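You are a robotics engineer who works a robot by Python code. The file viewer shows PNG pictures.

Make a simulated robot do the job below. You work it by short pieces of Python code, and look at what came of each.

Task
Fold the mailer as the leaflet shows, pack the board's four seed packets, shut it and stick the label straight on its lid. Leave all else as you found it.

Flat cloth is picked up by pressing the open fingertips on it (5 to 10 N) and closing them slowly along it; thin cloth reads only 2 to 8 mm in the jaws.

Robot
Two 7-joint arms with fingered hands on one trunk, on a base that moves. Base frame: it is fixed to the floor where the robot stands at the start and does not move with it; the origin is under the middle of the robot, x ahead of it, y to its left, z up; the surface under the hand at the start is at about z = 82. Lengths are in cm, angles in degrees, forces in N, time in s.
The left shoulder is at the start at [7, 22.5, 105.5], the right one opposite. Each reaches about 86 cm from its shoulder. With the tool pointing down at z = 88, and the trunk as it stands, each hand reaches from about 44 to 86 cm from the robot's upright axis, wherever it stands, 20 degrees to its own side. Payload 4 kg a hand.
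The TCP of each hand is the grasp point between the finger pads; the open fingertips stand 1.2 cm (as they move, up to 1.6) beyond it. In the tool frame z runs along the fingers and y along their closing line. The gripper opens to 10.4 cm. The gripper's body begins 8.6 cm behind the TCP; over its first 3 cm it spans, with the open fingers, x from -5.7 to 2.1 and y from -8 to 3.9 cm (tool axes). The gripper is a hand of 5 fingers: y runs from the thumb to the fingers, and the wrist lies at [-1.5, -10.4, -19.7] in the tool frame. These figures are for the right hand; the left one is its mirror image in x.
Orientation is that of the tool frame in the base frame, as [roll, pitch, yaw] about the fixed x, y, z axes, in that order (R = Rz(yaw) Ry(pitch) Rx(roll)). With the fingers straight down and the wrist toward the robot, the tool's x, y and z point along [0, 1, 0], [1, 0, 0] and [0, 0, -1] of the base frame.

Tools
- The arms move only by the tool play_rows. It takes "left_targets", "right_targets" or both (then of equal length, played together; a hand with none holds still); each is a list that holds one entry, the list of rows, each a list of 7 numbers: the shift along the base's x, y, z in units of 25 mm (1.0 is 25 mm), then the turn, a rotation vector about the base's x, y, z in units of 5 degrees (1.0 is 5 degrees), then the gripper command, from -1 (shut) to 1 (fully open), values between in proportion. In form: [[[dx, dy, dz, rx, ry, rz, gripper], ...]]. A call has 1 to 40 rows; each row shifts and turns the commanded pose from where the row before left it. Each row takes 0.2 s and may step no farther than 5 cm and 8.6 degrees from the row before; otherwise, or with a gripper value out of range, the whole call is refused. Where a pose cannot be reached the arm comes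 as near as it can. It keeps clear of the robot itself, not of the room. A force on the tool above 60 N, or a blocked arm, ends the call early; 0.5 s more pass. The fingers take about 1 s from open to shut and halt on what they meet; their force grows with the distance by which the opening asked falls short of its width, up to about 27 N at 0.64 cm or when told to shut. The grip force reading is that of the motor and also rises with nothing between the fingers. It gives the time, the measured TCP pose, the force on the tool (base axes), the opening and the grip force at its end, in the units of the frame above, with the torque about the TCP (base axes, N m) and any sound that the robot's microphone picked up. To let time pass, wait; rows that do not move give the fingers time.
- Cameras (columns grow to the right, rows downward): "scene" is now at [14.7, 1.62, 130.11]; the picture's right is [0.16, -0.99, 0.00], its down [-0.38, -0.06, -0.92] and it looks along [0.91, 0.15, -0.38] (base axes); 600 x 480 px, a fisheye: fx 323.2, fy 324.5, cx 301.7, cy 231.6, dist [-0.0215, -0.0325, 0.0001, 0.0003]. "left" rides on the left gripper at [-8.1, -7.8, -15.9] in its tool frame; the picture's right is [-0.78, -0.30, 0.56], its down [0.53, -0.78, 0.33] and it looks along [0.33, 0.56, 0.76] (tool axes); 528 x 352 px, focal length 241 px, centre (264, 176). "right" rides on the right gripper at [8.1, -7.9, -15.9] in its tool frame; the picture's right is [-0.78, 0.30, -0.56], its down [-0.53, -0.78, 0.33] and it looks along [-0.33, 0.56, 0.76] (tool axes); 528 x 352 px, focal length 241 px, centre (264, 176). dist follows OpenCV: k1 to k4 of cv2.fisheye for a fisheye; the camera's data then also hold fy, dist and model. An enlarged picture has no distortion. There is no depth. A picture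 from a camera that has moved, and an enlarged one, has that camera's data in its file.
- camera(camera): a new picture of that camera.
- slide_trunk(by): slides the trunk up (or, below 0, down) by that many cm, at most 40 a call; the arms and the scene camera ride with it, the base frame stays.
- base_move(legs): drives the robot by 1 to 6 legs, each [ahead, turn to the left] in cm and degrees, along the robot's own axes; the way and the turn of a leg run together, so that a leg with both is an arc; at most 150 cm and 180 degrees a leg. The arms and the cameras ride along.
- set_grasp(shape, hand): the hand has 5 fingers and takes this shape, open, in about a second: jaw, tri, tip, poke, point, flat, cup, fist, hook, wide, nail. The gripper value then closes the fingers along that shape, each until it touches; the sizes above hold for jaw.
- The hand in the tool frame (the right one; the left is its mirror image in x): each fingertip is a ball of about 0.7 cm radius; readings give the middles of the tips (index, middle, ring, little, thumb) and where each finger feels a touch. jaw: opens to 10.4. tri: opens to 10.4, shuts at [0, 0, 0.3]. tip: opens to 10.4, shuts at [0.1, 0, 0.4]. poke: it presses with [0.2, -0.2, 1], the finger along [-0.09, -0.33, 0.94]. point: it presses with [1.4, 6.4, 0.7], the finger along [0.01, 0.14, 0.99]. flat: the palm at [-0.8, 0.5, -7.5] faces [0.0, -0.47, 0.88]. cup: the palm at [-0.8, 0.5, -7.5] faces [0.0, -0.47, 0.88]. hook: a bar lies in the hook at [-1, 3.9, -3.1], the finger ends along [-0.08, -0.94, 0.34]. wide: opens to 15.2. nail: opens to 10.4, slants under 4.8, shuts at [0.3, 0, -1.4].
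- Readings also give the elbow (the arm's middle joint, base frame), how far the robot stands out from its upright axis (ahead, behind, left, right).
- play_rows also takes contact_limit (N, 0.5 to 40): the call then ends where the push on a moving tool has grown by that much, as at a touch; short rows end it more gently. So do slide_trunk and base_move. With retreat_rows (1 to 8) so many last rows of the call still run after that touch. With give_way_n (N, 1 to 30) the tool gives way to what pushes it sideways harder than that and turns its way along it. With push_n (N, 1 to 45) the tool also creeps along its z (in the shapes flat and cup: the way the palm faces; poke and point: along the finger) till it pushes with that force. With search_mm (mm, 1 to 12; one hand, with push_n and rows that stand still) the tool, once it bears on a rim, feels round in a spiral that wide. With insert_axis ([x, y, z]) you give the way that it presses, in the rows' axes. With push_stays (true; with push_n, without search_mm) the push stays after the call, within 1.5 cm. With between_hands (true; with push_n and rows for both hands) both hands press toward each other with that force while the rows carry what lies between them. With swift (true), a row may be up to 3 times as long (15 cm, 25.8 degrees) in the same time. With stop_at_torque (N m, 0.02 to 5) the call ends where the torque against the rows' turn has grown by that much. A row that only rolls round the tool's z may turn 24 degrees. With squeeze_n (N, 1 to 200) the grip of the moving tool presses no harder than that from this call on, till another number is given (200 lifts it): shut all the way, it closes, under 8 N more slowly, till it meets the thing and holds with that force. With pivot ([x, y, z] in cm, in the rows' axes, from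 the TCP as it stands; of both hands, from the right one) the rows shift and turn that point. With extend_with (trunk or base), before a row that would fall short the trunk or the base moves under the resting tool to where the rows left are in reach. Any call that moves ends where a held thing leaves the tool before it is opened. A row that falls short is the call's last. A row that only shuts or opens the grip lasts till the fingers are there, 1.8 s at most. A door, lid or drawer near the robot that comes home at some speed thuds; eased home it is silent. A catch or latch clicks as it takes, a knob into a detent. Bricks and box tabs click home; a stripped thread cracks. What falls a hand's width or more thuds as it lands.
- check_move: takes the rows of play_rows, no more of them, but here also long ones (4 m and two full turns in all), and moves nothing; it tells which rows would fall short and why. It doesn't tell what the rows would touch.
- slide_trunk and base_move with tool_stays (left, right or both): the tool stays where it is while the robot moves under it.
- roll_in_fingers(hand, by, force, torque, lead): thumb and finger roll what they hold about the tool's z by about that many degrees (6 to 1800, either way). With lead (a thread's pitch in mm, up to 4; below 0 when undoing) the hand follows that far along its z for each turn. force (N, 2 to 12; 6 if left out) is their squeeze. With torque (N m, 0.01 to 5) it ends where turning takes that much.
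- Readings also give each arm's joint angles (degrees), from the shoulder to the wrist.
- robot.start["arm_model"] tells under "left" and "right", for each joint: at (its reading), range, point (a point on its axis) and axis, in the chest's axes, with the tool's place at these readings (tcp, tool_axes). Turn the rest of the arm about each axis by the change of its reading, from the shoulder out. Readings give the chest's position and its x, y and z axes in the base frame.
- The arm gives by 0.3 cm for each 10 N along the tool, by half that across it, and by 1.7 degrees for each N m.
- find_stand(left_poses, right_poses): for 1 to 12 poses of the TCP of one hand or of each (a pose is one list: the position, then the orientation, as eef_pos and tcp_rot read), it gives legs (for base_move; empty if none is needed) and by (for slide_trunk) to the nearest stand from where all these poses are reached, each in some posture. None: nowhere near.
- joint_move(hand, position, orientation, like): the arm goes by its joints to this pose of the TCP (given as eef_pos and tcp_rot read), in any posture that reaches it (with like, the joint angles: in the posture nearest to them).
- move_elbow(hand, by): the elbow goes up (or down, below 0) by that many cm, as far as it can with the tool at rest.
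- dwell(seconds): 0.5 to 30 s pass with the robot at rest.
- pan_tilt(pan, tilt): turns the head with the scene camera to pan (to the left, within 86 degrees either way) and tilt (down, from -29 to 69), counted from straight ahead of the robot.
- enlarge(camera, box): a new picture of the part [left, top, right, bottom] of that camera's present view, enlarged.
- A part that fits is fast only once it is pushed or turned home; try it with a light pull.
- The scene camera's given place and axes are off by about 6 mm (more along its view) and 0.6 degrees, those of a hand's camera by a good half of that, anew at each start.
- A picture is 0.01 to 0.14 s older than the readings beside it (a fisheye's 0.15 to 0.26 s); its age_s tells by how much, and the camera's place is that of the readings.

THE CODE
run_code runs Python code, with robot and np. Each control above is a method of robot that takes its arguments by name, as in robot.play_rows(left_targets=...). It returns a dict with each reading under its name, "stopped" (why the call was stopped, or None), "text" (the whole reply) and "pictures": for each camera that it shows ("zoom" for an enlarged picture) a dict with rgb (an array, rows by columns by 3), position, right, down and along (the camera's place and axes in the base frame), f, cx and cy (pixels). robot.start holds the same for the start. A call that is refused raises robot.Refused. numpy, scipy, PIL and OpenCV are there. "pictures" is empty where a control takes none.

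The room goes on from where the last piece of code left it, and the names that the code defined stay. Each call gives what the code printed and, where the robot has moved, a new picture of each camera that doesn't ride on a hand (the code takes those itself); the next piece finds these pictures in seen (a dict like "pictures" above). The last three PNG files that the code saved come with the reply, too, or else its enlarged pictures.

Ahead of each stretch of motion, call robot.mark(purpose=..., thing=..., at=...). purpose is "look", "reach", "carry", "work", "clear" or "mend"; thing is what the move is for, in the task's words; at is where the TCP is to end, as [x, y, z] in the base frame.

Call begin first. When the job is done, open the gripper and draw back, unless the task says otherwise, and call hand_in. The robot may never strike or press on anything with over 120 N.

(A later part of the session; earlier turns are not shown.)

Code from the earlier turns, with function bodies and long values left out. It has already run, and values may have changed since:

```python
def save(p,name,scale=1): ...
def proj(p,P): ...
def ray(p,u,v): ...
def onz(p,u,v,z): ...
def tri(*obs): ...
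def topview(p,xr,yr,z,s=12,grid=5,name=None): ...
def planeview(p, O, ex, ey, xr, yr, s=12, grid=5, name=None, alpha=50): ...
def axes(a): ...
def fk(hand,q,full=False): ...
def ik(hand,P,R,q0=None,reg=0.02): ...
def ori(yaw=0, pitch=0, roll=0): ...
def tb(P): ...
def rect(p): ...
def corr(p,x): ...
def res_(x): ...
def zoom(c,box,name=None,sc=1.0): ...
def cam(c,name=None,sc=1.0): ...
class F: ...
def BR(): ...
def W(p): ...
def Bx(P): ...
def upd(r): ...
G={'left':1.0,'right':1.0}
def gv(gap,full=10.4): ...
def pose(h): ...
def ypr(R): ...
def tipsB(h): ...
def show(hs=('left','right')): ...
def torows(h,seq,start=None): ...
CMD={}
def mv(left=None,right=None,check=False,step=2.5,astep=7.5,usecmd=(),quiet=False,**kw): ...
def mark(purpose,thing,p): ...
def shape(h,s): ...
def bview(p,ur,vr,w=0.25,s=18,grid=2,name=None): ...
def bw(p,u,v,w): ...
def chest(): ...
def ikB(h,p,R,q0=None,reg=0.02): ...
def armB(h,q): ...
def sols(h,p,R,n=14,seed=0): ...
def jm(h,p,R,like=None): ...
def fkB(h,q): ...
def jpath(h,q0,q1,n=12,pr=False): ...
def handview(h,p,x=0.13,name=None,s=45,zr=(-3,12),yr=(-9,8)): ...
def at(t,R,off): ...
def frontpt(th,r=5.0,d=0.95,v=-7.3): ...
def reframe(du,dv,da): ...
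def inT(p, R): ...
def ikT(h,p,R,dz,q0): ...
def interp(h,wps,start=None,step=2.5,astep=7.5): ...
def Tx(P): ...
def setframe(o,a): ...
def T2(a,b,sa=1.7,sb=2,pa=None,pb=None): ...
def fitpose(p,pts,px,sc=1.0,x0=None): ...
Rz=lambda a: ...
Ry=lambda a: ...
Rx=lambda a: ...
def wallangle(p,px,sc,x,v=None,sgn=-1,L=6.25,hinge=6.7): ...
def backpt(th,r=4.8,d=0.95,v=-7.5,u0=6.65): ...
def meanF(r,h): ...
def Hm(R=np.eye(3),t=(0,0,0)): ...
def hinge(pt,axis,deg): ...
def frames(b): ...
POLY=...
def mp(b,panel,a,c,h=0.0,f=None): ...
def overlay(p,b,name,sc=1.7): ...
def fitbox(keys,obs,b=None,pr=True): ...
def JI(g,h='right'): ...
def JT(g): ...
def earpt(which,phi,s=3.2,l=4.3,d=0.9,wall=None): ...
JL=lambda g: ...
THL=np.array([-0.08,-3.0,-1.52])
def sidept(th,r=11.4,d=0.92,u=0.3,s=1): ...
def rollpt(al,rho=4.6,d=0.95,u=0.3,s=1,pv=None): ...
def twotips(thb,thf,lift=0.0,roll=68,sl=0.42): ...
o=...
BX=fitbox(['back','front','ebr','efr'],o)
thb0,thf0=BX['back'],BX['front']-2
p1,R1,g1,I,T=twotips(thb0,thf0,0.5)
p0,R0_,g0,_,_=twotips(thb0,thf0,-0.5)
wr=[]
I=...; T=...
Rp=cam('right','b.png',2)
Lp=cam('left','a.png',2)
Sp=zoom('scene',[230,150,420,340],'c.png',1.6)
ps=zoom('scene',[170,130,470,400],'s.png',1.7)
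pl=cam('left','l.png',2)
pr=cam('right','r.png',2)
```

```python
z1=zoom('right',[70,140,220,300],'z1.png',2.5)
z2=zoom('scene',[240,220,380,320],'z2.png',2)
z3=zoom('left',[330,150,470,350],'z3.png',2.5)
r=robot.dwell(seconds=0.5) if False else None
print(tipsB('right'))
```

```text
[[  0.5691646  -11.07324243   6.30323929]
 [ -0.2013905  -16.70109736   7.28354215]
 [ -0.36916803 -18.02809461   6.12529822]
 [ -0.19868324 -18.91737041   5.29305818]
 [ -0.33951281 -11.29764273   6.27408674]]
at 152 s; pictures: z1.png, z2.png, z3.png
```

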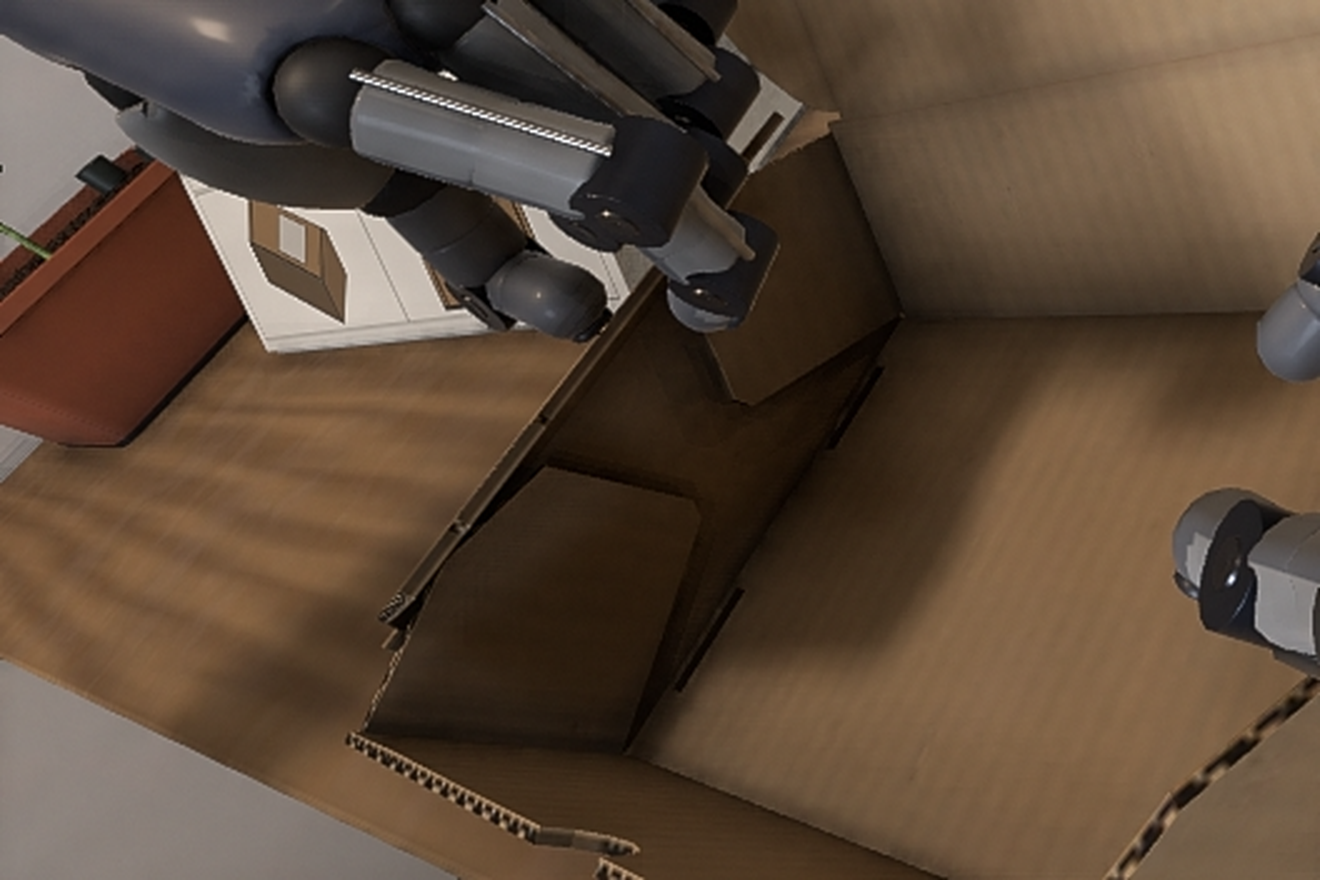

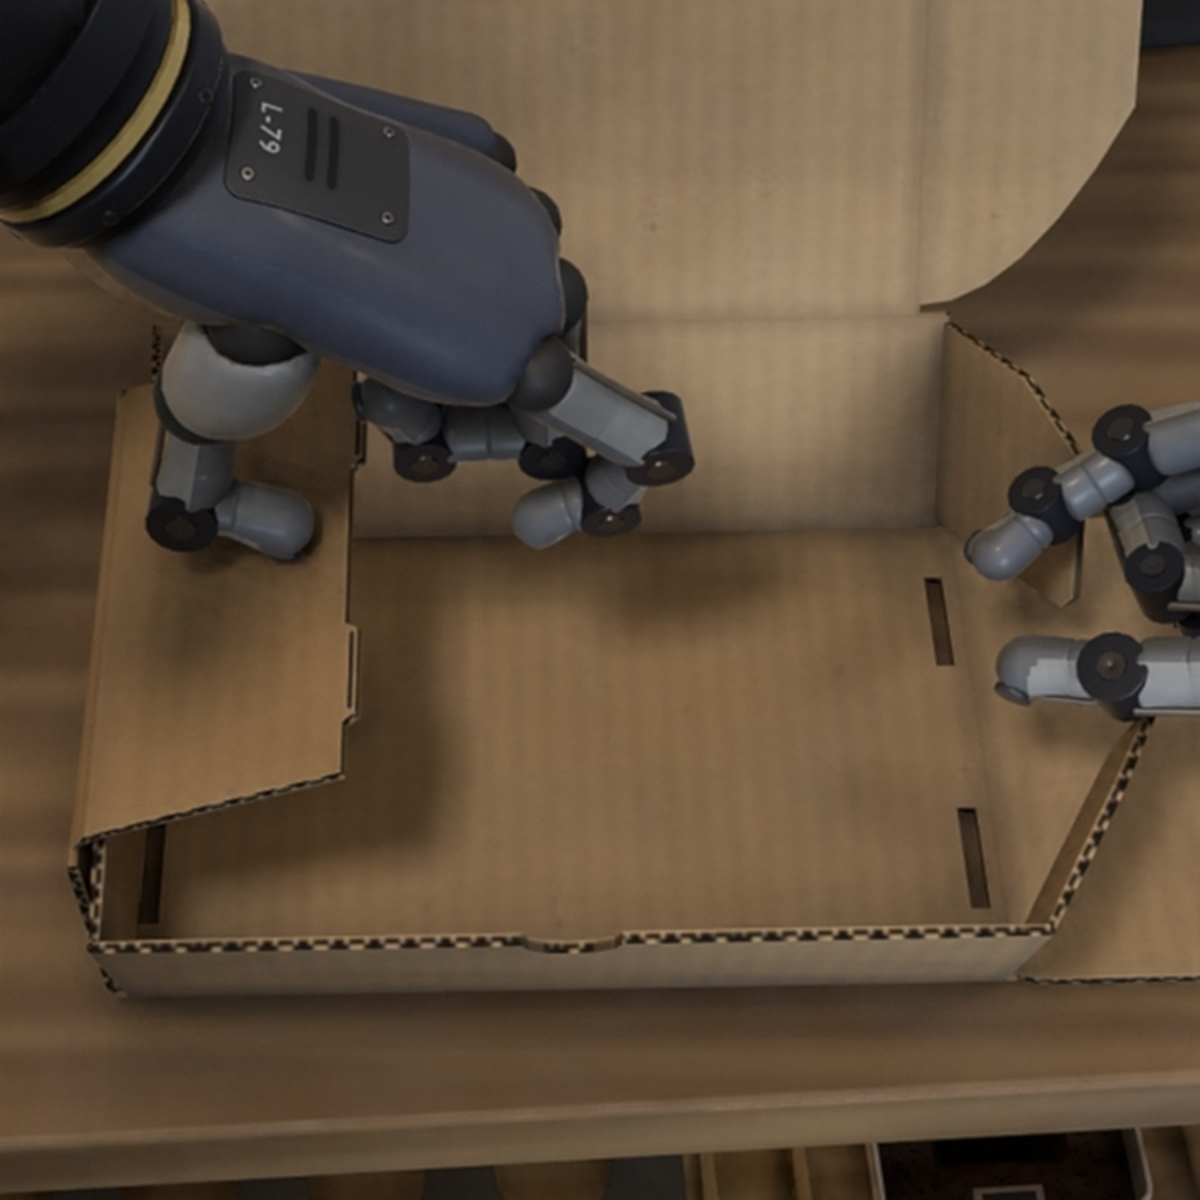

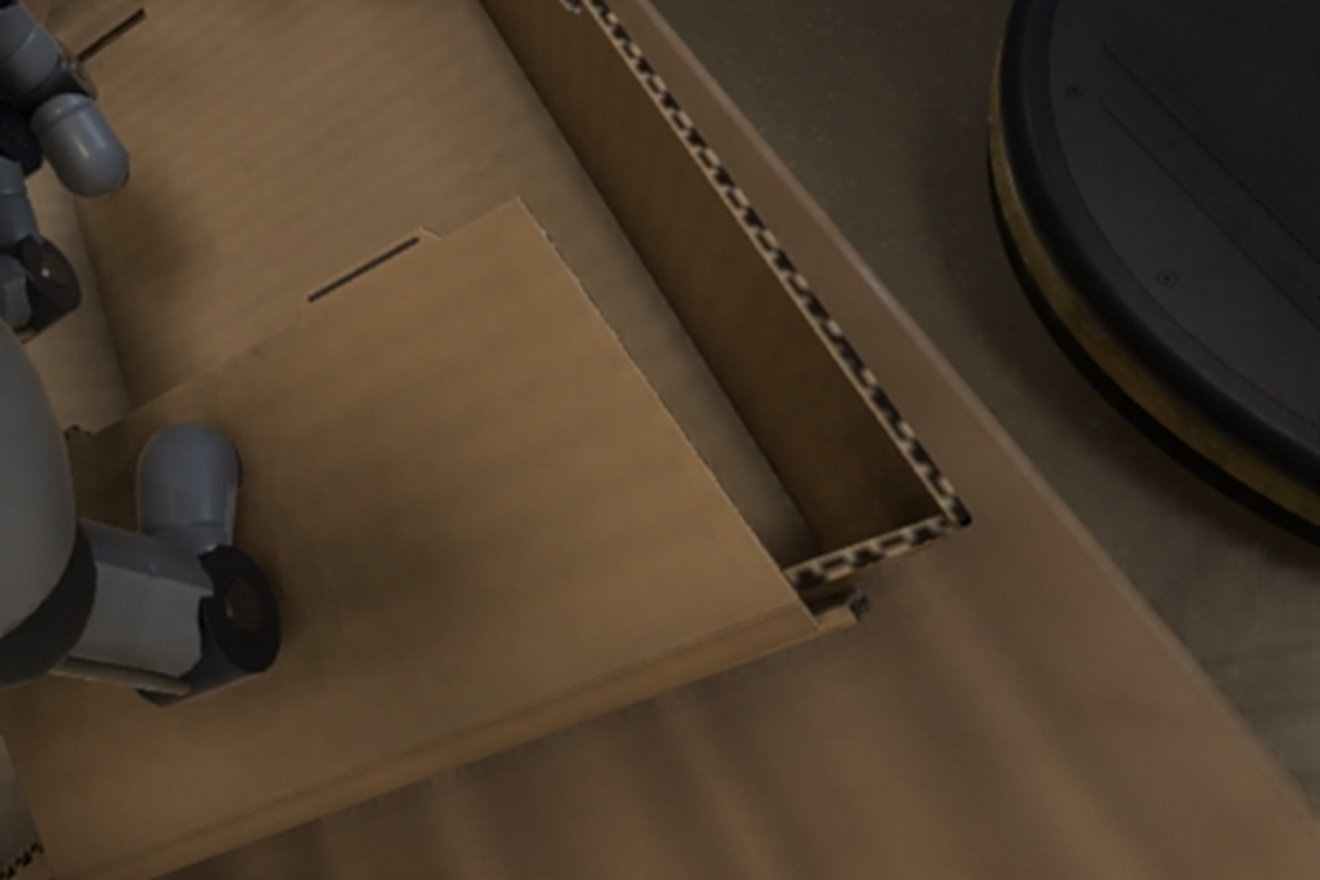

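```python
obs=[(z2,2,'front',(-13.0,10.45),(92,948)),(z2,2,'front',(-13.0,-10.45),(1054,931)),
(z2,2,'floor',(6.55,-10.3,0.14),(940,524)),(z2,2,'back',(13.0,-10.45),(947,316)),
(z2,2,'floor',(3.5,-10.2,0.14),(939,621)),(z2,2,'floor',(-3.5,-10.2,0.14),(973,857)),
(z2,2,'ebr',(12.6,-14.2),(1028,374)),(z2,2,'il',(-6.3,23.85),(343,776)),
(z1,2.5,'front',(-13.0,10.45),(352,740)),(z1,2.5,'floor',(6.55,10.3,0.14),(902,317)),(z1,2.5,'floor',(-6.55,10.3,0.14),(627,752)),
(z1,2.5,'efl',(-12.6,14.2,0.14),(547,466)),(z1,2.5,'efl',(-11.3,16.6,0.14),(696,499)),(z1,2.5,'back',(13.0,10.45),(834,122)),
(z3,2.5,'front',(-13.0,10.45),(966,520)),(z3,2.5,'il',(-6.3,23.85),(520,200)),(z3,2.5,'il',(-6.3,17.7),(818,625)),(z3,2.5,'sl',(-6.7,17.05),(862,605)),
(pr,2,'front',(-13.0,-10.45),(405,664)),(pr,2,'efr',(-12.6,-14.2),(522,535)),(pl,2,'front',(-13.0,-10.45),(617,147)),(pl,2,'efr',(-12.6,-14.2),(545,152))]
b=fitbox(['u','v','yaw','front','back','efr','ebr','efl','sl','tl','il'],obs)
BX.update(b)
overlay(ps,BX,'o1.png',1.7); overlay(pr,BX,'o2.png',2); overlay(pl,BX,'o3.png',2)
print(POLY['il'],POLY['dr'],POLY['ebr'])
```

```text
{'u': 0.08, 'v': -0.03, 'yaw': 0.01, 'front': 74.91, 'back': 62.38, 'efr': 55.16, 'ebr': 68.25, 'efl': 116.51, 'sl': 89.44, 'tl': 2.44, 'il': 67.85} res cm [0.33 0.3  0.11 0.22 0.21 0.21 0.01 0.1  0.46 0.18 0.1  3.59 2.69 0.13
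 0.13 0.4  0.09 0.14 0.29 1.68 0.48 0.17]
[(6.4, 17.7), (6.05, 23.85), (-6.05, 23.85), (-6.4, 17.7)] [(13.25, -9.6), (13.7, -11.0), (15, -12.5), (18.8, -15), (23.35, -15), (25.05, -9.6)] [(7.0, -10.45), (7.0, -16.3), (7.3, -16.6), (11.3, -16.6), (12.6, -14.2), (12.9, -10.45)]
at 152 s; pictures: o1.png, o2.png, o3.png
```

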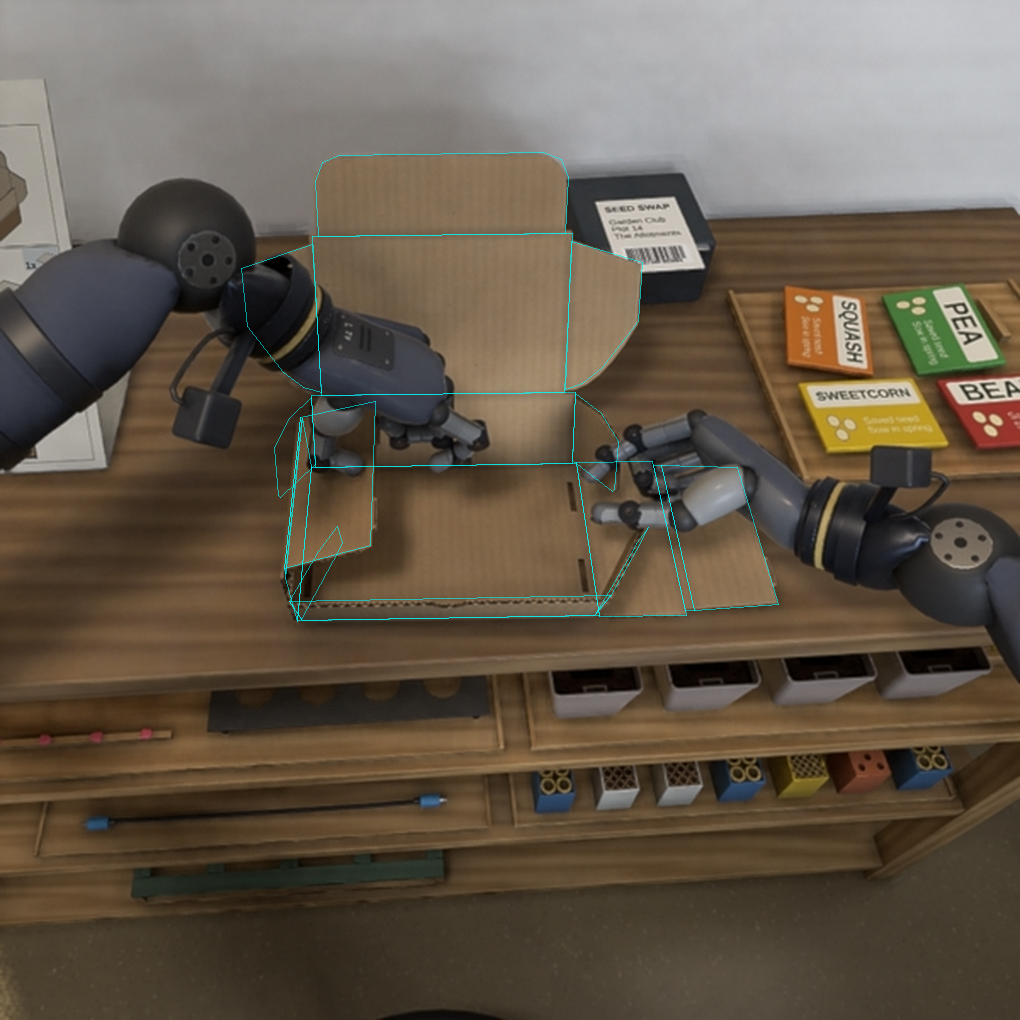

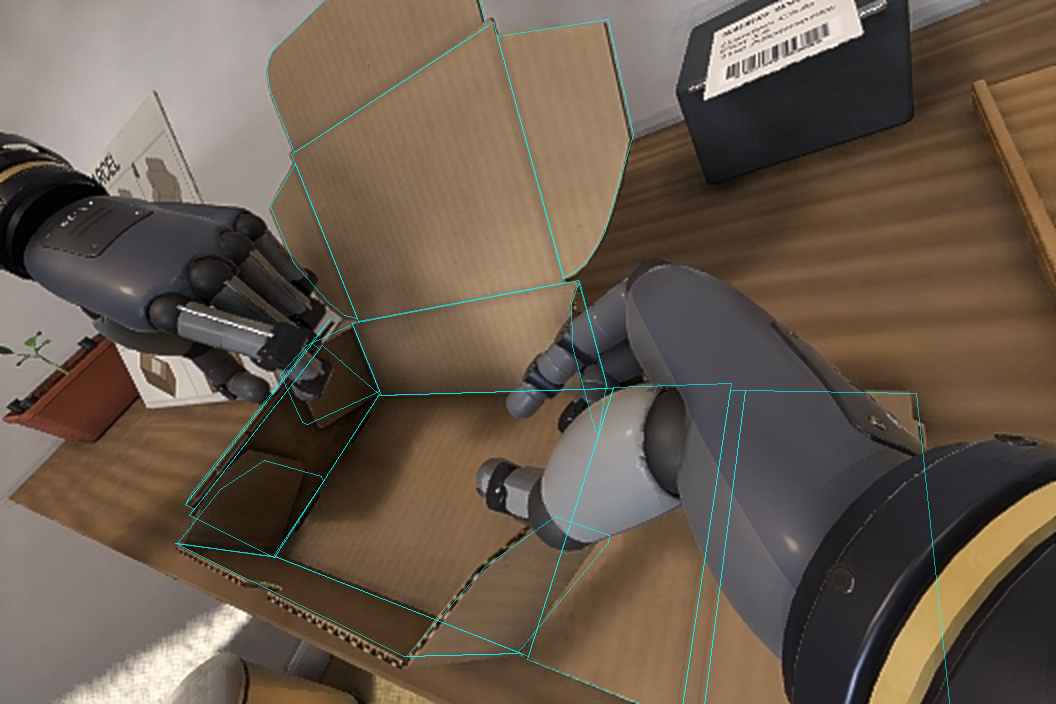

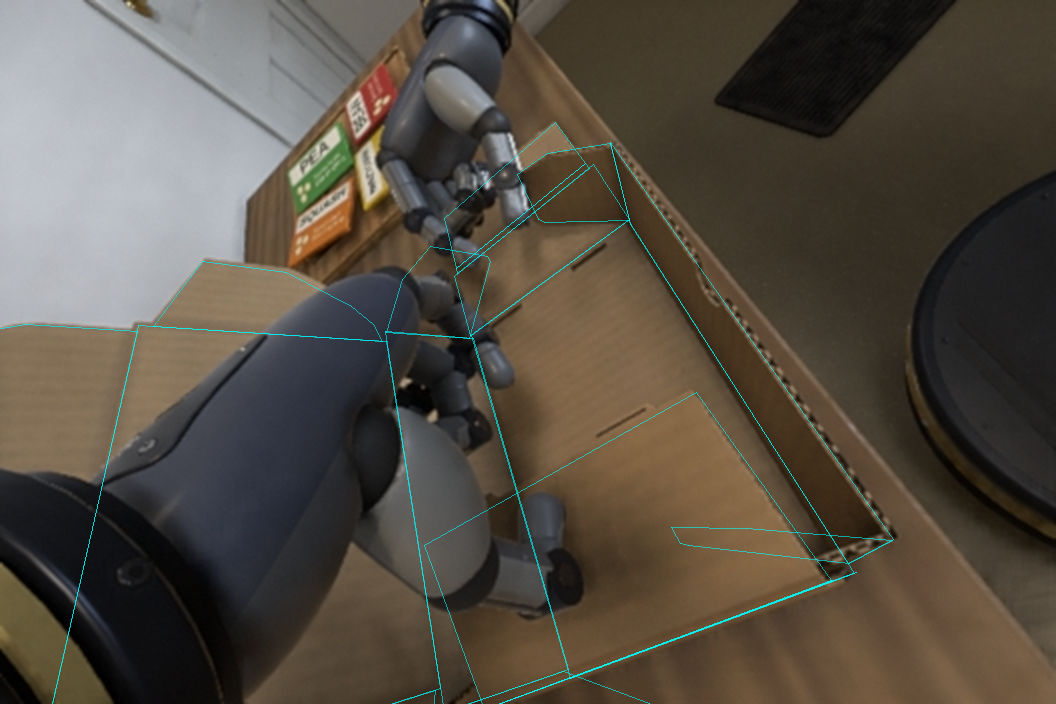

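```python
BX.update(efl=90,ebl=90,front=74,efr=58)
def Rw(yaw,tilt=5,roll=68): return Rz(yaw)@Ry(-tilt)@ori(0,0,roll)
WI=np.array([0.6,8.3,-1.3]); WT=np.array([0,-8.3,-1.3])
seq=[((10.8,-14.5,5.2),13),((10.8,-8.9,5.2),13),((9.0,-8.8,5.1),11),((7.75,-8.8,4.9),8),((7.6,-8.8,4.9),0)]
wp=[]
for I,y in seq:
    R=Rw(y); p=at(I,R,WI); wp.append((p,R,None)); print(np.round(p,2),'thumb',np.round(p+R@WT,2),'little',np.round(p+R@[-4.3,8,-3.2],2),'wrist',np.round(p+R@[-1.5,-10.4,-19.7],1), ikB('right',p,R))
mv(right=wp,check=True)
print(robot.start['arm_model']['right'].keys() if isinstance(robot.start['arm_model']['right'],dict) else '')
```

```text
[  2.61 -15.38   3.44] thumb [ -5.22 -18.43   3.2 ] little [ 11.64 -18.     1.36] wrist [ -3.8 -36.2   8.5] (array([  71.87653646,   48.56496372, -122.42778138,   76.96584086,
       -141.27942298,  -41.68182206,  -76.44188876]), np.float64(0.00048693604499488275), np.float64(0.0067460554461700115), np.float64(22.720577023238718))
[ 2.61 -9.78  3.44] thumb [ -5.22 -12.83   3.2 ] little [ 11.64 -12.4    1.36] wrist [ -3.8 -30.6   8.5] (array([  70.7453654 ,   44.61388211, -119.95303328,   80.85401608,
       -135.55244679,  -34.68231002,  -82.3913211 ]), np.float64(0.0005050168905449819), np.float64(0.006586057458817687), np.float64(27.046966722296418))
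[ 0.79 -9.4   3.34] thumb [ -7.14 -12.17   3.1 ] little [  9.72 -12.32   1.26] wrist [ -6.3 -30.    8.4] (array([   9.91759423,   28.75900589,  -19.431306  ,   92.72300475,
        -89.99240067,   46.1138597 , -171.99999998]), np.float64(0.6719567918035952), np.float64(6.191110387676091), np.float64(2.172109248022025e-08))
[-0.48 -8.97  3.14] thumb [ -8.55 -11.32   2.9 ] little [  8.29 -12.36   1.06] wrist [ -8.6 -29.1   8.2] (array([  62.43676754,   50.55139407, -110.45979844,   91.41124401,
       -127.7139525 ,  -25.95308504,  -96.57097024]), np.float64(0.0005053320823864018), np.float64(0.006012576796658795), np.float64(36.286047498800045))
[-0.58 -7.82  3.14] thumb [-8.89 -9.02  2.9 ] little [  7.64 -12.4    1.06] wrist [-11.5 -26.6   8.2] (array([  44.02798531,   52.38329413,  -87.58346743,   97.58027877,
       -114.78217947,  -14.48424136, -117.08158057]), np.float64(0.0001307367581200579), np.float64(0.0017108114881715856), np.float64(46.41972123448012))
10 rows: every row is in reach
right fingertips at the last pose, as now bent (base frame): [[54.0, 15.0, 85.1], [50.1, 11.0, 86.0], [49.5, 9.8, 84.8], [49.1, 8.9, 84.0], [50.7, 16.1, 84.8]]
dict_keys(['at', 'range', 'point', 'axis', 'slides', 'tcp', 'tool_axes'])
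at 152 s; pictures: scene
```

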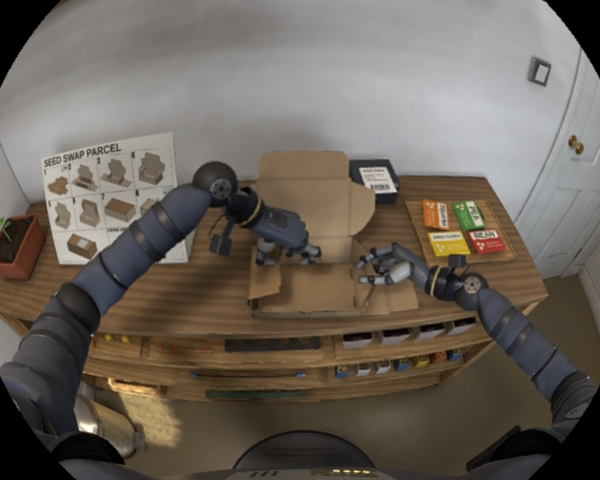

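```python
p=np.array([2.6,-16.2,4.8])
mark('mend','front and back walls of the mailer',p)
mv(right=[((0.2,-14.0,6.0),None,None,2),(p,Rw(13),None,3)])
shape('right','wide'); show(['right'])
pp,R=pose('right'); T=tipsB('right'); print(np.round((T-pp)@R,2)); print(np.round(T,2))
ps=zoom('scene',[230,150,490,360],'s.png',1.7); pl=cam('left','l.png',2)
```

```text
t 153.2 stopped: None
  > left_touch: [-, -, -, -, [0.2, -2.47, -0.65]]
  > right joints allow a turn about the tool's z of: [160.0, -70.0]
 right: p [  2.55 -16.21   4.71] ypr [25.3 13.3 67.6] F [ 0.4  0.5 -0.3] gap 2.08 gf 0.0 idx [  4.17 -15.45   4.74] thumb [  0.61 -16.34   4.44] q [ 19  39 -28  78 122 -50 -17]
t 154.1 stopped: None
  > left_touch: [-, -, -, -, [0.21, -2.45, -0.56]]
 right: p [  2.55 -16.21   4.7 ] ypr [25.1 13.2 67.5] F [-0.1  0.3 -0.3] gap 14.9 gf 0.0 idx [ 10.52 -15.37   6.46] thumb [ -5.01 -19.21   4.34] q [ 19  39 -28  78 122 -50 -16]
[[ 0.62  8.08 -1.29]
 [-1.05  7.53 -0.94]
 [-2.85  7.86 -1.4 ]
 [-4.68  6.98 -2.96]
 [-0.15 -8.04 -1.28]]
[[ 10.52 -15.37   6.46]
 [ 10.2  -15.75   4.74]
 [ 10.89 -16.72   3.28]
 [ 10.61 -18.97   2.09]
 [ -5.01 -19.21   4.34]]
at 154 s; pictures: scene, s.png, l.png
```

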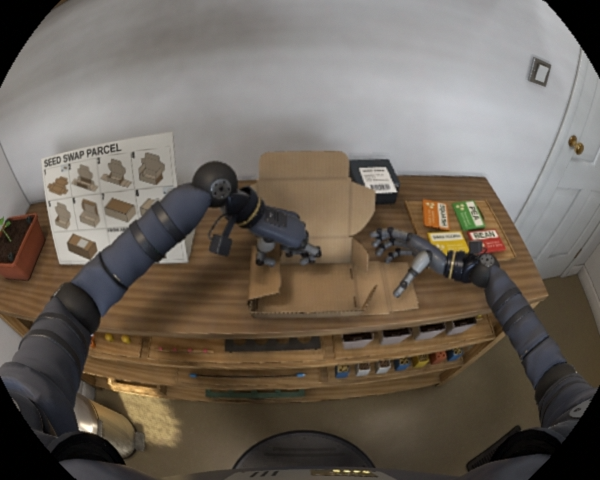

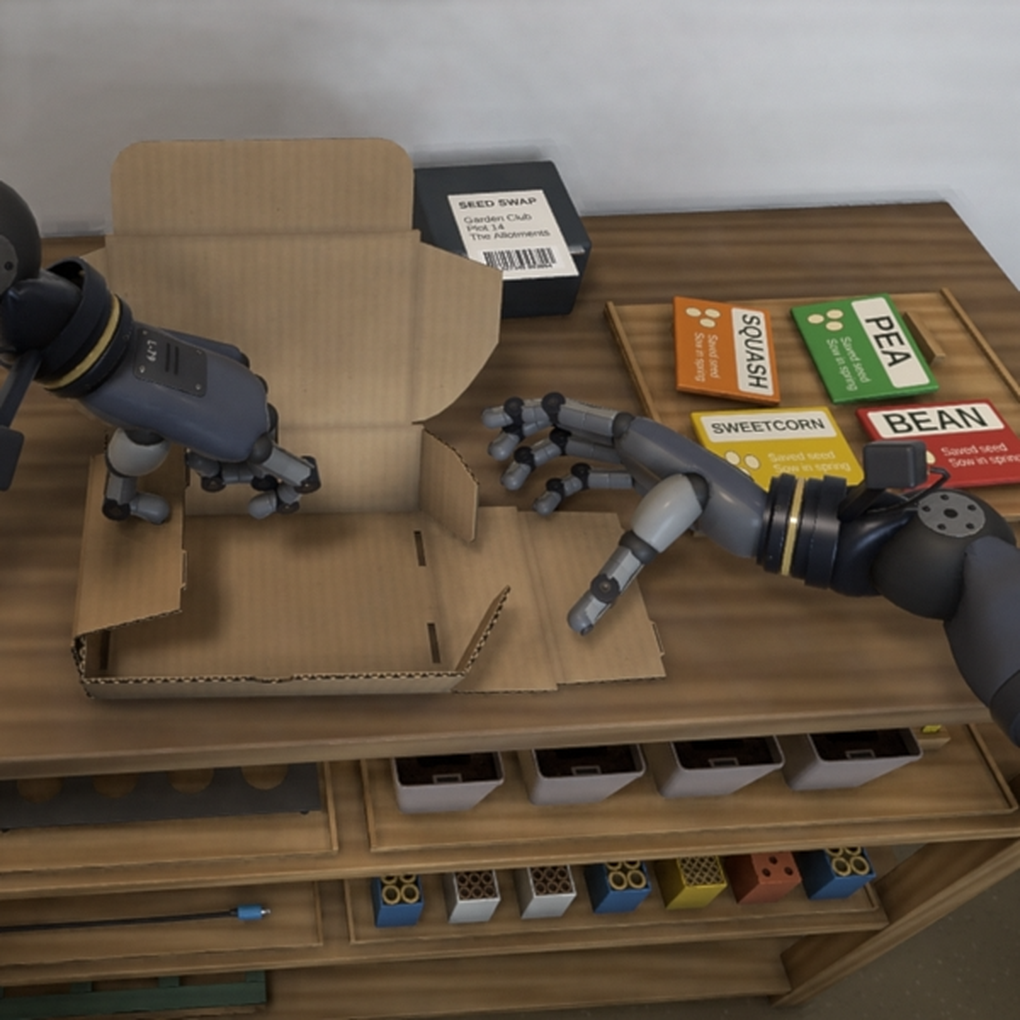

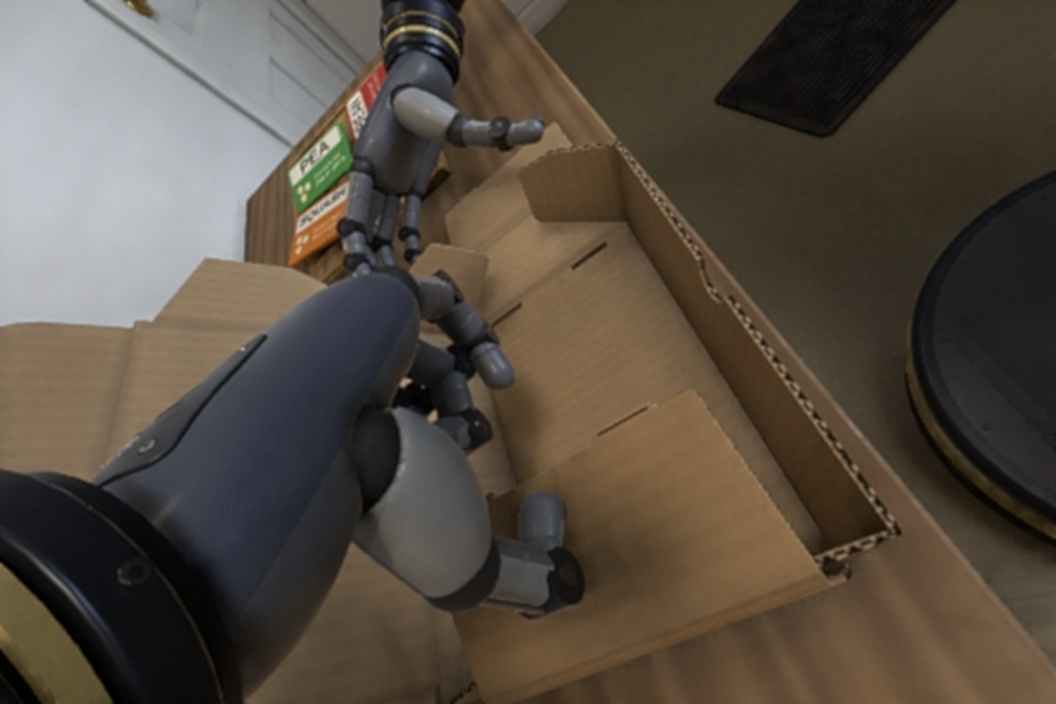

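```python
pr=cam('right','r.png',2)
pp,R=pose('right')
for n,a,b_ in (('iPIP',(552,405),(350,228)),('iDIP',(513,410),(357,255)),('iMCP',(625,428),(362,165)),('tTip',(580,620),(533,128)),('tIP',(606,589),(500,131)),('tMCP',(643,549),(457,129)),('tBase',(690,492),(405,105))):
    try:
        P=tri([(ps,np.array(a)/1.7),(pl,np.array(b_)/2)])
        P=P[0] if isinstance(P,tuple) else P
        print(n,np.round((Bx(P)-pp)@R,2))
    except Exception as e: print(n,e)
```

```text
iPIP not enough values to unpack (expected 3, got 2)
iDIP not enough values to unpack (expected 3, got 2)
iMCP not enough values to unpack (expected 3, got 2)
tTip not enough values to unpack (expected 3, got 2)
tIP not enough values to unpack (expected 3, got 2)
tMCP not enough values to unpack (expected 3, got 2)
tBase not enough values to unpack (expected 3, got 2)
at 154 s; pictures: r.png
```

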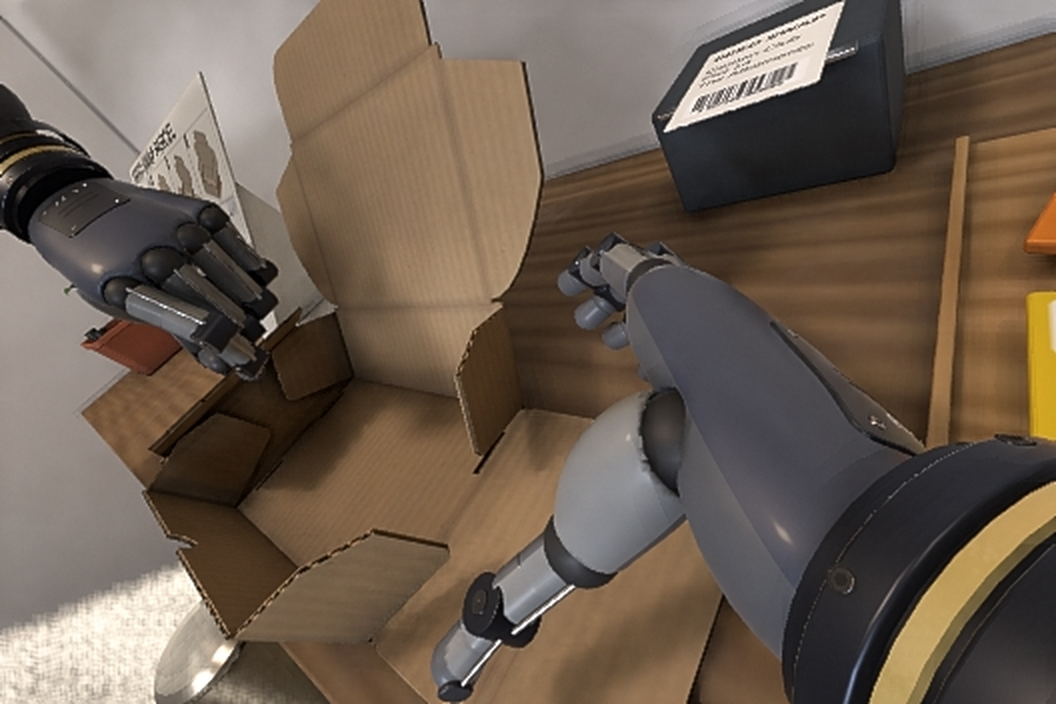

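```python
for n,a,b_ in (('iPIP',(552,405),(350,228)),('iDIP',(513,410),(357,255)),('iMCP',(625,428),(362,165)),('tTip',(580,620),(533,128)),('tIP',(606,589),(500,131)),('tMCP',(643,549),(457,129)),('tBase',(690,492),(405,105))):
    P,e=tri((ps,*(np.array(a)/1.7)),(pl,*(np.array(b_)/2)))
    print(n,np.round((Bx(P)-pp)@R,2),np.round(e,2))
obs=[(pr,2,'front',(-13.0,-10.45),(230,637)),(pr,2,'efr',(-12.6,-14.2),(302,568)),(pr,2,'efr',(-11.3,-16.6),(375,533)),(pr,2,'floor',(-6.7,-10.6,0),(375,642)),
(pr,2,'back',(13.0,-10.45),(501,306)),(pr,2,'ebr',(12.6,-14.2),(470,335)),(pr,2,'ebr',(11.3,-16.6),(458,374)),(pr,2,'floor',(6.7,-10.6,0),(523,409)),(pr,2,'front',(-13.0,10.45),(146,493)),(pr,2,'floor',(6.55,10.3,0.14),(354,377)),
(ps,1.7,'front',(-13.0,-10.45),(461,674)),(ps,1.7,'efr',(-11.3,-16.6),(508,589)),(ps,1.7,'back',(13.0,-10.45),(424,426)),(ps,1.7,'front',(-13.0,10.45),(84,681)),(ps,1.7,'ebr',(11.3,-16.6),(476,480))]
b=fitbox(['u','v','yaw','front','back','efr','ebr'],obs); BX.update(b)
```

```text
iPIP [ 1.64  6.02 -4.33] [0.06 0.06]
iDIP [ 2.02  6.61 -1.99] [0.1 0.1]
iMCP [ 1.49  2.62 -7.61] [0.03 0.03]
tTip [ 1.14 -7.55 -0.22] [0.04 0.04]
tIP [ 0.35 -6.06 -2.39] [0. 0.]
tMCP [-0.35 -4.2  -5.48] [0.15 0.15]
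tBase [ 0.85 -2.5  -9.21] [0.07 0.07]
{'u': 0.03, 'v': 0.13, 'yaw': 0.15, 'front': 71.93, 'back': 63.34, 'efr': 56.26, 'ebr': 65.96} res cm [0.06 0.1  0.07 0.07 0.07 0.23 0.08 0.22 0.39 0.23 0.16 0.11 0.21 0.3
 0.25]
at 154 s; pictures: none, as the robot has not moved
```

```python
WF=np.array([[0.62,8.2,-1.35],[-1.05,7.65,-1.0],[-2.85,8.0,-1.45],[-4.68,7.1,-3.0]]); WT=np.array([-0.15,-8.2,-1.35])
def wallpose(th,iv,iw,R,clear=0.0,F=WF):
    p=at((0,iv,iw),R,F[0]); a=np.radians(th); need=[]
    for f in F[:3]:
        q=p+R@f
        if q[1]>-10.7 or f is F[0] or len(need)==0: need.append(BX['u']+6.7+(q[2]-0.14)/np.tan(a)+(0.84+clear)/np.sin(a)-q[0])
    p[0]+=max(need); return p
def inpanel(b,k,P):
    return (np.linalg.inv(frames(b)[k])@np.append(P,1))[:3]
def rep(p,R):
    T=p+R@WT; e=inpanel(BX,'efr',T); f=inpanel(BX,'front',T)
    print('p',np.round(p,2),'idx',np.round(p+R@WF[0],2),'mid',np.round(p+R@WF[1],2),'little w',np.round((p+R@WF[3])[2],2),'th',np.round(T,2),'ear l %.2f gap %.2f'%(-e[1]-10.45,-e[2]-0.84),'wall d %.2f gap %.2f'%(f[1]+10.45,-f[2]-0.84),'body',np.round((p+R@[-5.7,1,-8.6])[2],1))
S=[(63,-12.5,5.9,Rw(16,6,64),0.5),(63,-9.0,5.9,Rw(16,6,64),0.4),(70,-9.0,5.6,Rw(13.5,6,64),0),(76,-9.0,5.3,Rw(11,6,64),0),(80,-9.0,5.05,Rw(8.5,6,64),0),(80,-9.0,5.0,Rw(6,6,64),0),(80,-9.0,5.0,Rw(4,6,64),0)]
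for th,iv,iw,R,c in S: rep(wallpose(th,iv,iw,R,c),R)
print([np.round(rollpt(a),2) for a in (60,65,70,80,90,100)], tipsB('left')[4])
```

```text
p [  3.19 -13.81   3.9 ] idx [ 11.17 -12.5    5.9 ] mid [ 10.93 -13.     4.2 ] little w 1.77 th [ -4.35 -17.3    3.5 ] ear l 6.54 gap 3.18 wall d -6.97 gap -4.05 body 2.7
p [  3.07 -10.31   3.9 ] idx [11.06 -9.    5.9 ] mid [10.81 -9.5   4.2 ] little w 1.77 th [ -4.46 -13.8    3.5 ] ear l 4.51 gap 0.32 wall d -3.47 gap -3.95 body 2.7
p [ 1.58 -9.96  3.6 ] idx [ 9.61 -9.    5.6 ] mid [ 9.35 -9.49  3.9 ] little w 1.47 th [ -6.1  -13.12   3.2 ] ear l 2.76 gap 0.67 wall d -2.78 gap -2.30 body 2.4
p [ 0.82 -9.61  3.3 ] idx [ 8.88 -9.    5.3 ] mid [ 8.6  -9.48  3.6 ] little w 1.17 th [ -6.99 -12.43   2.9 ] ear l 1.59 gap 0.61 wall d -2.09 gap -1.36 body 2.1
p [ 0.37 -9.26  3.05] idx [ 8.46 -9.    5.05] mid [ 8.15 -9.47  3.35] little w 0.92 th [ -7.55 -11.73   2.65] ear l 0.70 gap 0.37 wall d -1.40 gap -0.75 body 1.8
p [ 0.38 -8.9   3.  ] idx [ 8.47 -9.    5.  ] mid [ 8.14 -9.45  3.3 ] little w 0.87 th [ -7.64 -11.03   2.6 ] ear l 0.22 gap -0.16 wall d -0.69 gap -0.65 body 1.8
p [ 0.4  -8.62  3.  ] idx [ 8.49 -9.    5.  ] mid [ 8.14 -9.44  3.3 ] little w 0.87 th [ -7.69 -10.47   2.6 ] ear l -0.12 gap -0.60 wall d -0.13 gap -0.61 body 1.8
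[array([ 0.3 ,  7.14, 10.14]), array([0.3 , 6.84, 9.82]), array([0.3 , 6.57, 9.46]), array([0.3 , 6.13, 8.7 ]), array([0.3 , 5.83, 7.87]), array([0.3 , 5.67, 7.01])] [0.28237666 6.37918343 9.63796919]
at 154 s; pictures: none, as the robot has not moved
```

```python
S=[(63,-12.5,5.9,Rw(16,6,64),0.5,2),(63,-9.0,5.9,Rw(16,6,64),0.4,2),(70,-9.0,5.6,Rw(13.5,6,64),0,2),(76,-9.0,5.3,Rw(11,6,64),0,2),(80,-9.0,5.1,Rw(8.5,6,64),0,1),(80,-9.0,5.05,Rw(6.3,6,64),0,2)]
wr=[(wallpose(th,iv,iw,R,c),R,1.0,n) for th,iv,iw,R,c,n in S]
R=wr[-1][1]; pe=wr[-1][0]-0.35*R[:,2]+[0.08,0,0]
wr+=[(pe,R,gv(13.95,15.2),3),(pe,R,None,2)]
RL=CMD['left'][1]
wl=[(None,None,None,6),(at(rollpt(80,4.8),RL,THL),RL,None,2),(at(rollpt(90,4.75),RL,THL),RL,None,3)]
mark('work','front and back walls of the mailer',pe)
r=mv(left=wl,right=wr,usecmd=('left',))
ps=zoom('scene',[200,150,460,360],'s.png',1.7); pl=cam('left','l.png',2); pr=cam('right','r.png',2)
print(np.round(tipsB('right'),2))
```

```text
t 157.8 stopped: None
  > left_mean force: [-1.86, 0.94, 5.73]
  > left_touch: [-, -, -, -, [0.19, -2.55, -0.64]]
  > right_mean force: [0.73, -1.24, -0.29]
  > right_touch: [[1.04, 5.97, -1.31], -, -, -, -]
  > left joints allow a turn about the tool's z of: [140.0, -120.0]
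  > right joints allow a turn about the tool's z of: [0.0, -120.0]
 left: p [0.17 2.5  6.51] ypr [-89.6   0.8   0.1] F [-1.9 -0.2  5.4] gap 4.57 gf 0.0 idx [ 0.1  -0.48  7.99] thumb [-0.01  5.59  7.91] q [ 49  26 -55  92  77 -72 -39]
 right: p [ 0.67 -9.22  3.19] ypr [18.7 13.5 63.4] F [-0.1 -0.8  0.1] gap 12.44 gf 3.8 idx [ 7.19 -8.5   4.42] thumb [-5.03 -9.9   2.58] q [ 14  40 -36  93 109 -28  -5]
[[  7.19  -8.5    4.42]
 [  7.71  -9.22   3.07]
 [  7.72 -10.02   1.55]
 [  7.86 -12.51   0.94]
 [ -5.03  -9.9    2.58]]
at 159 s; pictures: scene, s.png, l.png, r.png
```

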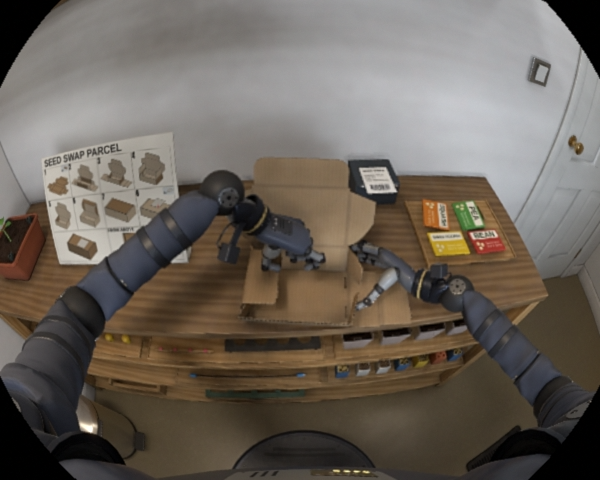

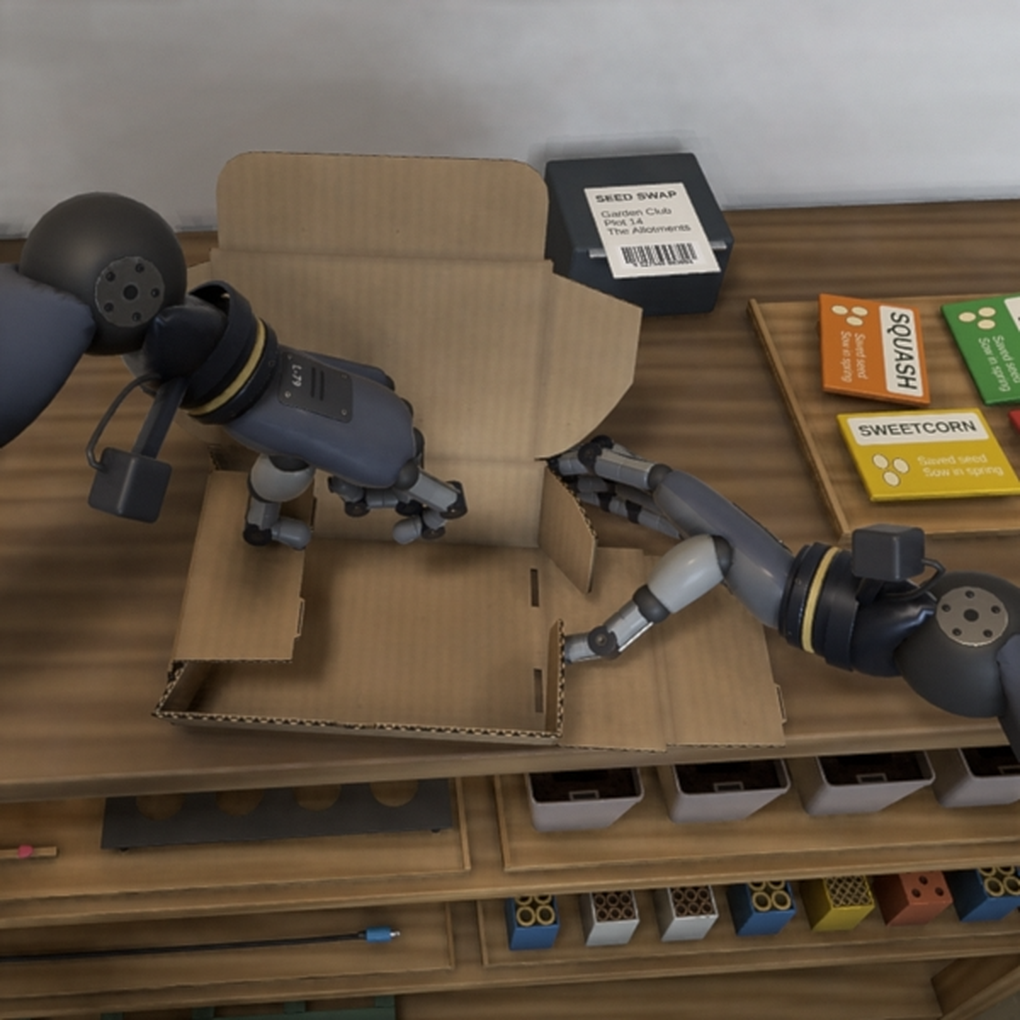

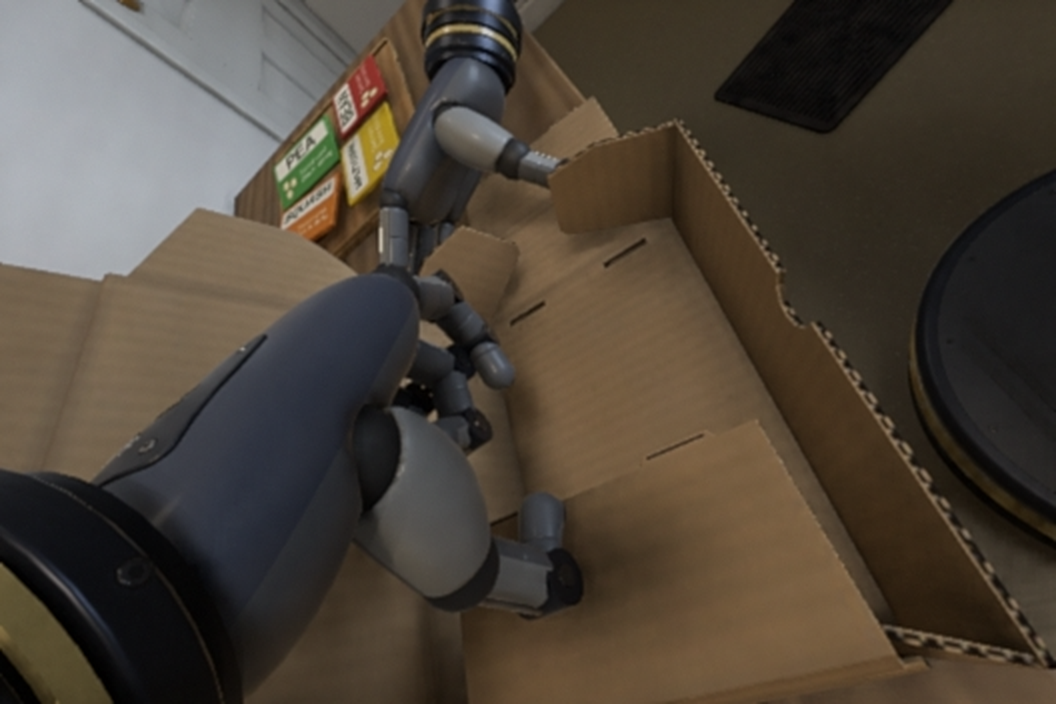

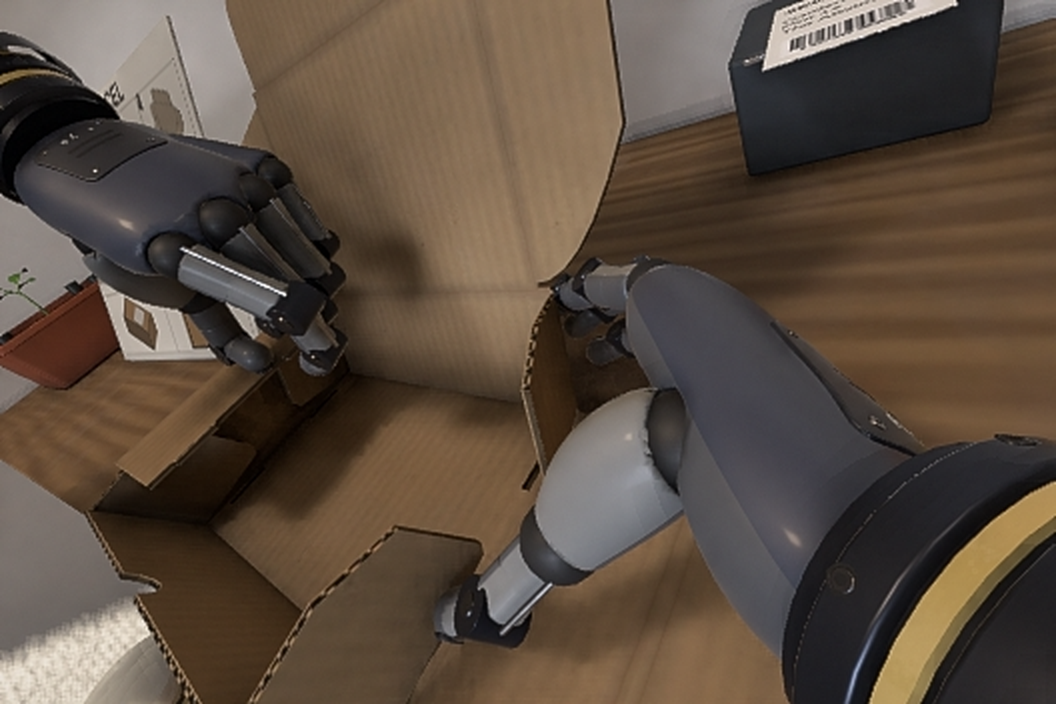

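```python
z2=zoom('scene',[235,220,395,335],'z2.png',2)
z1=zoom('right',[20,130,200,330],'z1.png',2.5)
obs=[(pr,2,'efr',(-12.6,-14.2),(327,598)),(pr,2,'efr',(-11.3,-16.6),(397,528)),(pr,2,'front',(-13.0,10.45),(87,513)),(pr,2,'floor',(6.55,10.3,0.14),(350,373)),(pr,2,'floor',(-6.55,10.3,0.14),(211,524)),
(pl,2,'front',(-13.0,-10.45),(679,121)),(pl,2,'floor',(-6.55,-10.3,0.14),(670,218)),(pl,2,'floor',(-3.5,-10.2,0.14),(625,253)),(pl,2,'floor',(3.5,-10.2,0.14),(527,312)),(pl,2,'front',(-13.0,10.45),(1048,662)),(pl,2,'il',(-6.05,23.85),(756,421)),(pl,2,'il',(-6.4,17.7),(903,670)),
(ps,1.7,'front',(-13.0,-10.45),(560,739)),(ps,1.7,'efr',(-11.3,-16.6),(561,621)),(ps,1.7,'back',(13.0,-10.45),(546,460)),(ps,1.7,'front',(-13.0,10.45),(154,714)),(ps,1.7,'ebr',(11.3,-16.6),(597,541)),
(ps,1.7,'floor',(-3.5,-10.2,0.14),(538,690)),(ps,1.7,'floor',(3.5,-10.2,0.14),(534,587)),(ps,1.7,'ir',(-6.05,-23.85),(785,745)),(ps,1.7,'il',(-6.05,23.85),(293,659)),(ps,1.7,'dr',(23.35,-15),(642,308)),(ps,1.7,'il',(-6.4,17.7),(172,661))]
b=fitbox(['u','v','yaw','front','back','efr','ebr','sl','tl','il'],obs); BX.update(b)
overlay(ps,BX,'o1.png',1.7)
```

```text
{'u': -1.49, 'v': 1.77, 'yaw': -4.38, 'front': 69.11, 'back': 70.06, 'efr': 79.27, 'ebr': 65.61, 'sl': 98.63, 'tl': -0.07, 'il': 80.0} res cm [0.48 0.23 0.3  0.12 0.22 0.21 0.27 0.11 0.17 0.36 0.13 0.19 0.27 0.98
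 0.13 0.12 0.14 0.18 0.19 0.14 0.12 0.14 0.13]
at 159 s; pictures: z2.png, z1.png, o1.png
```

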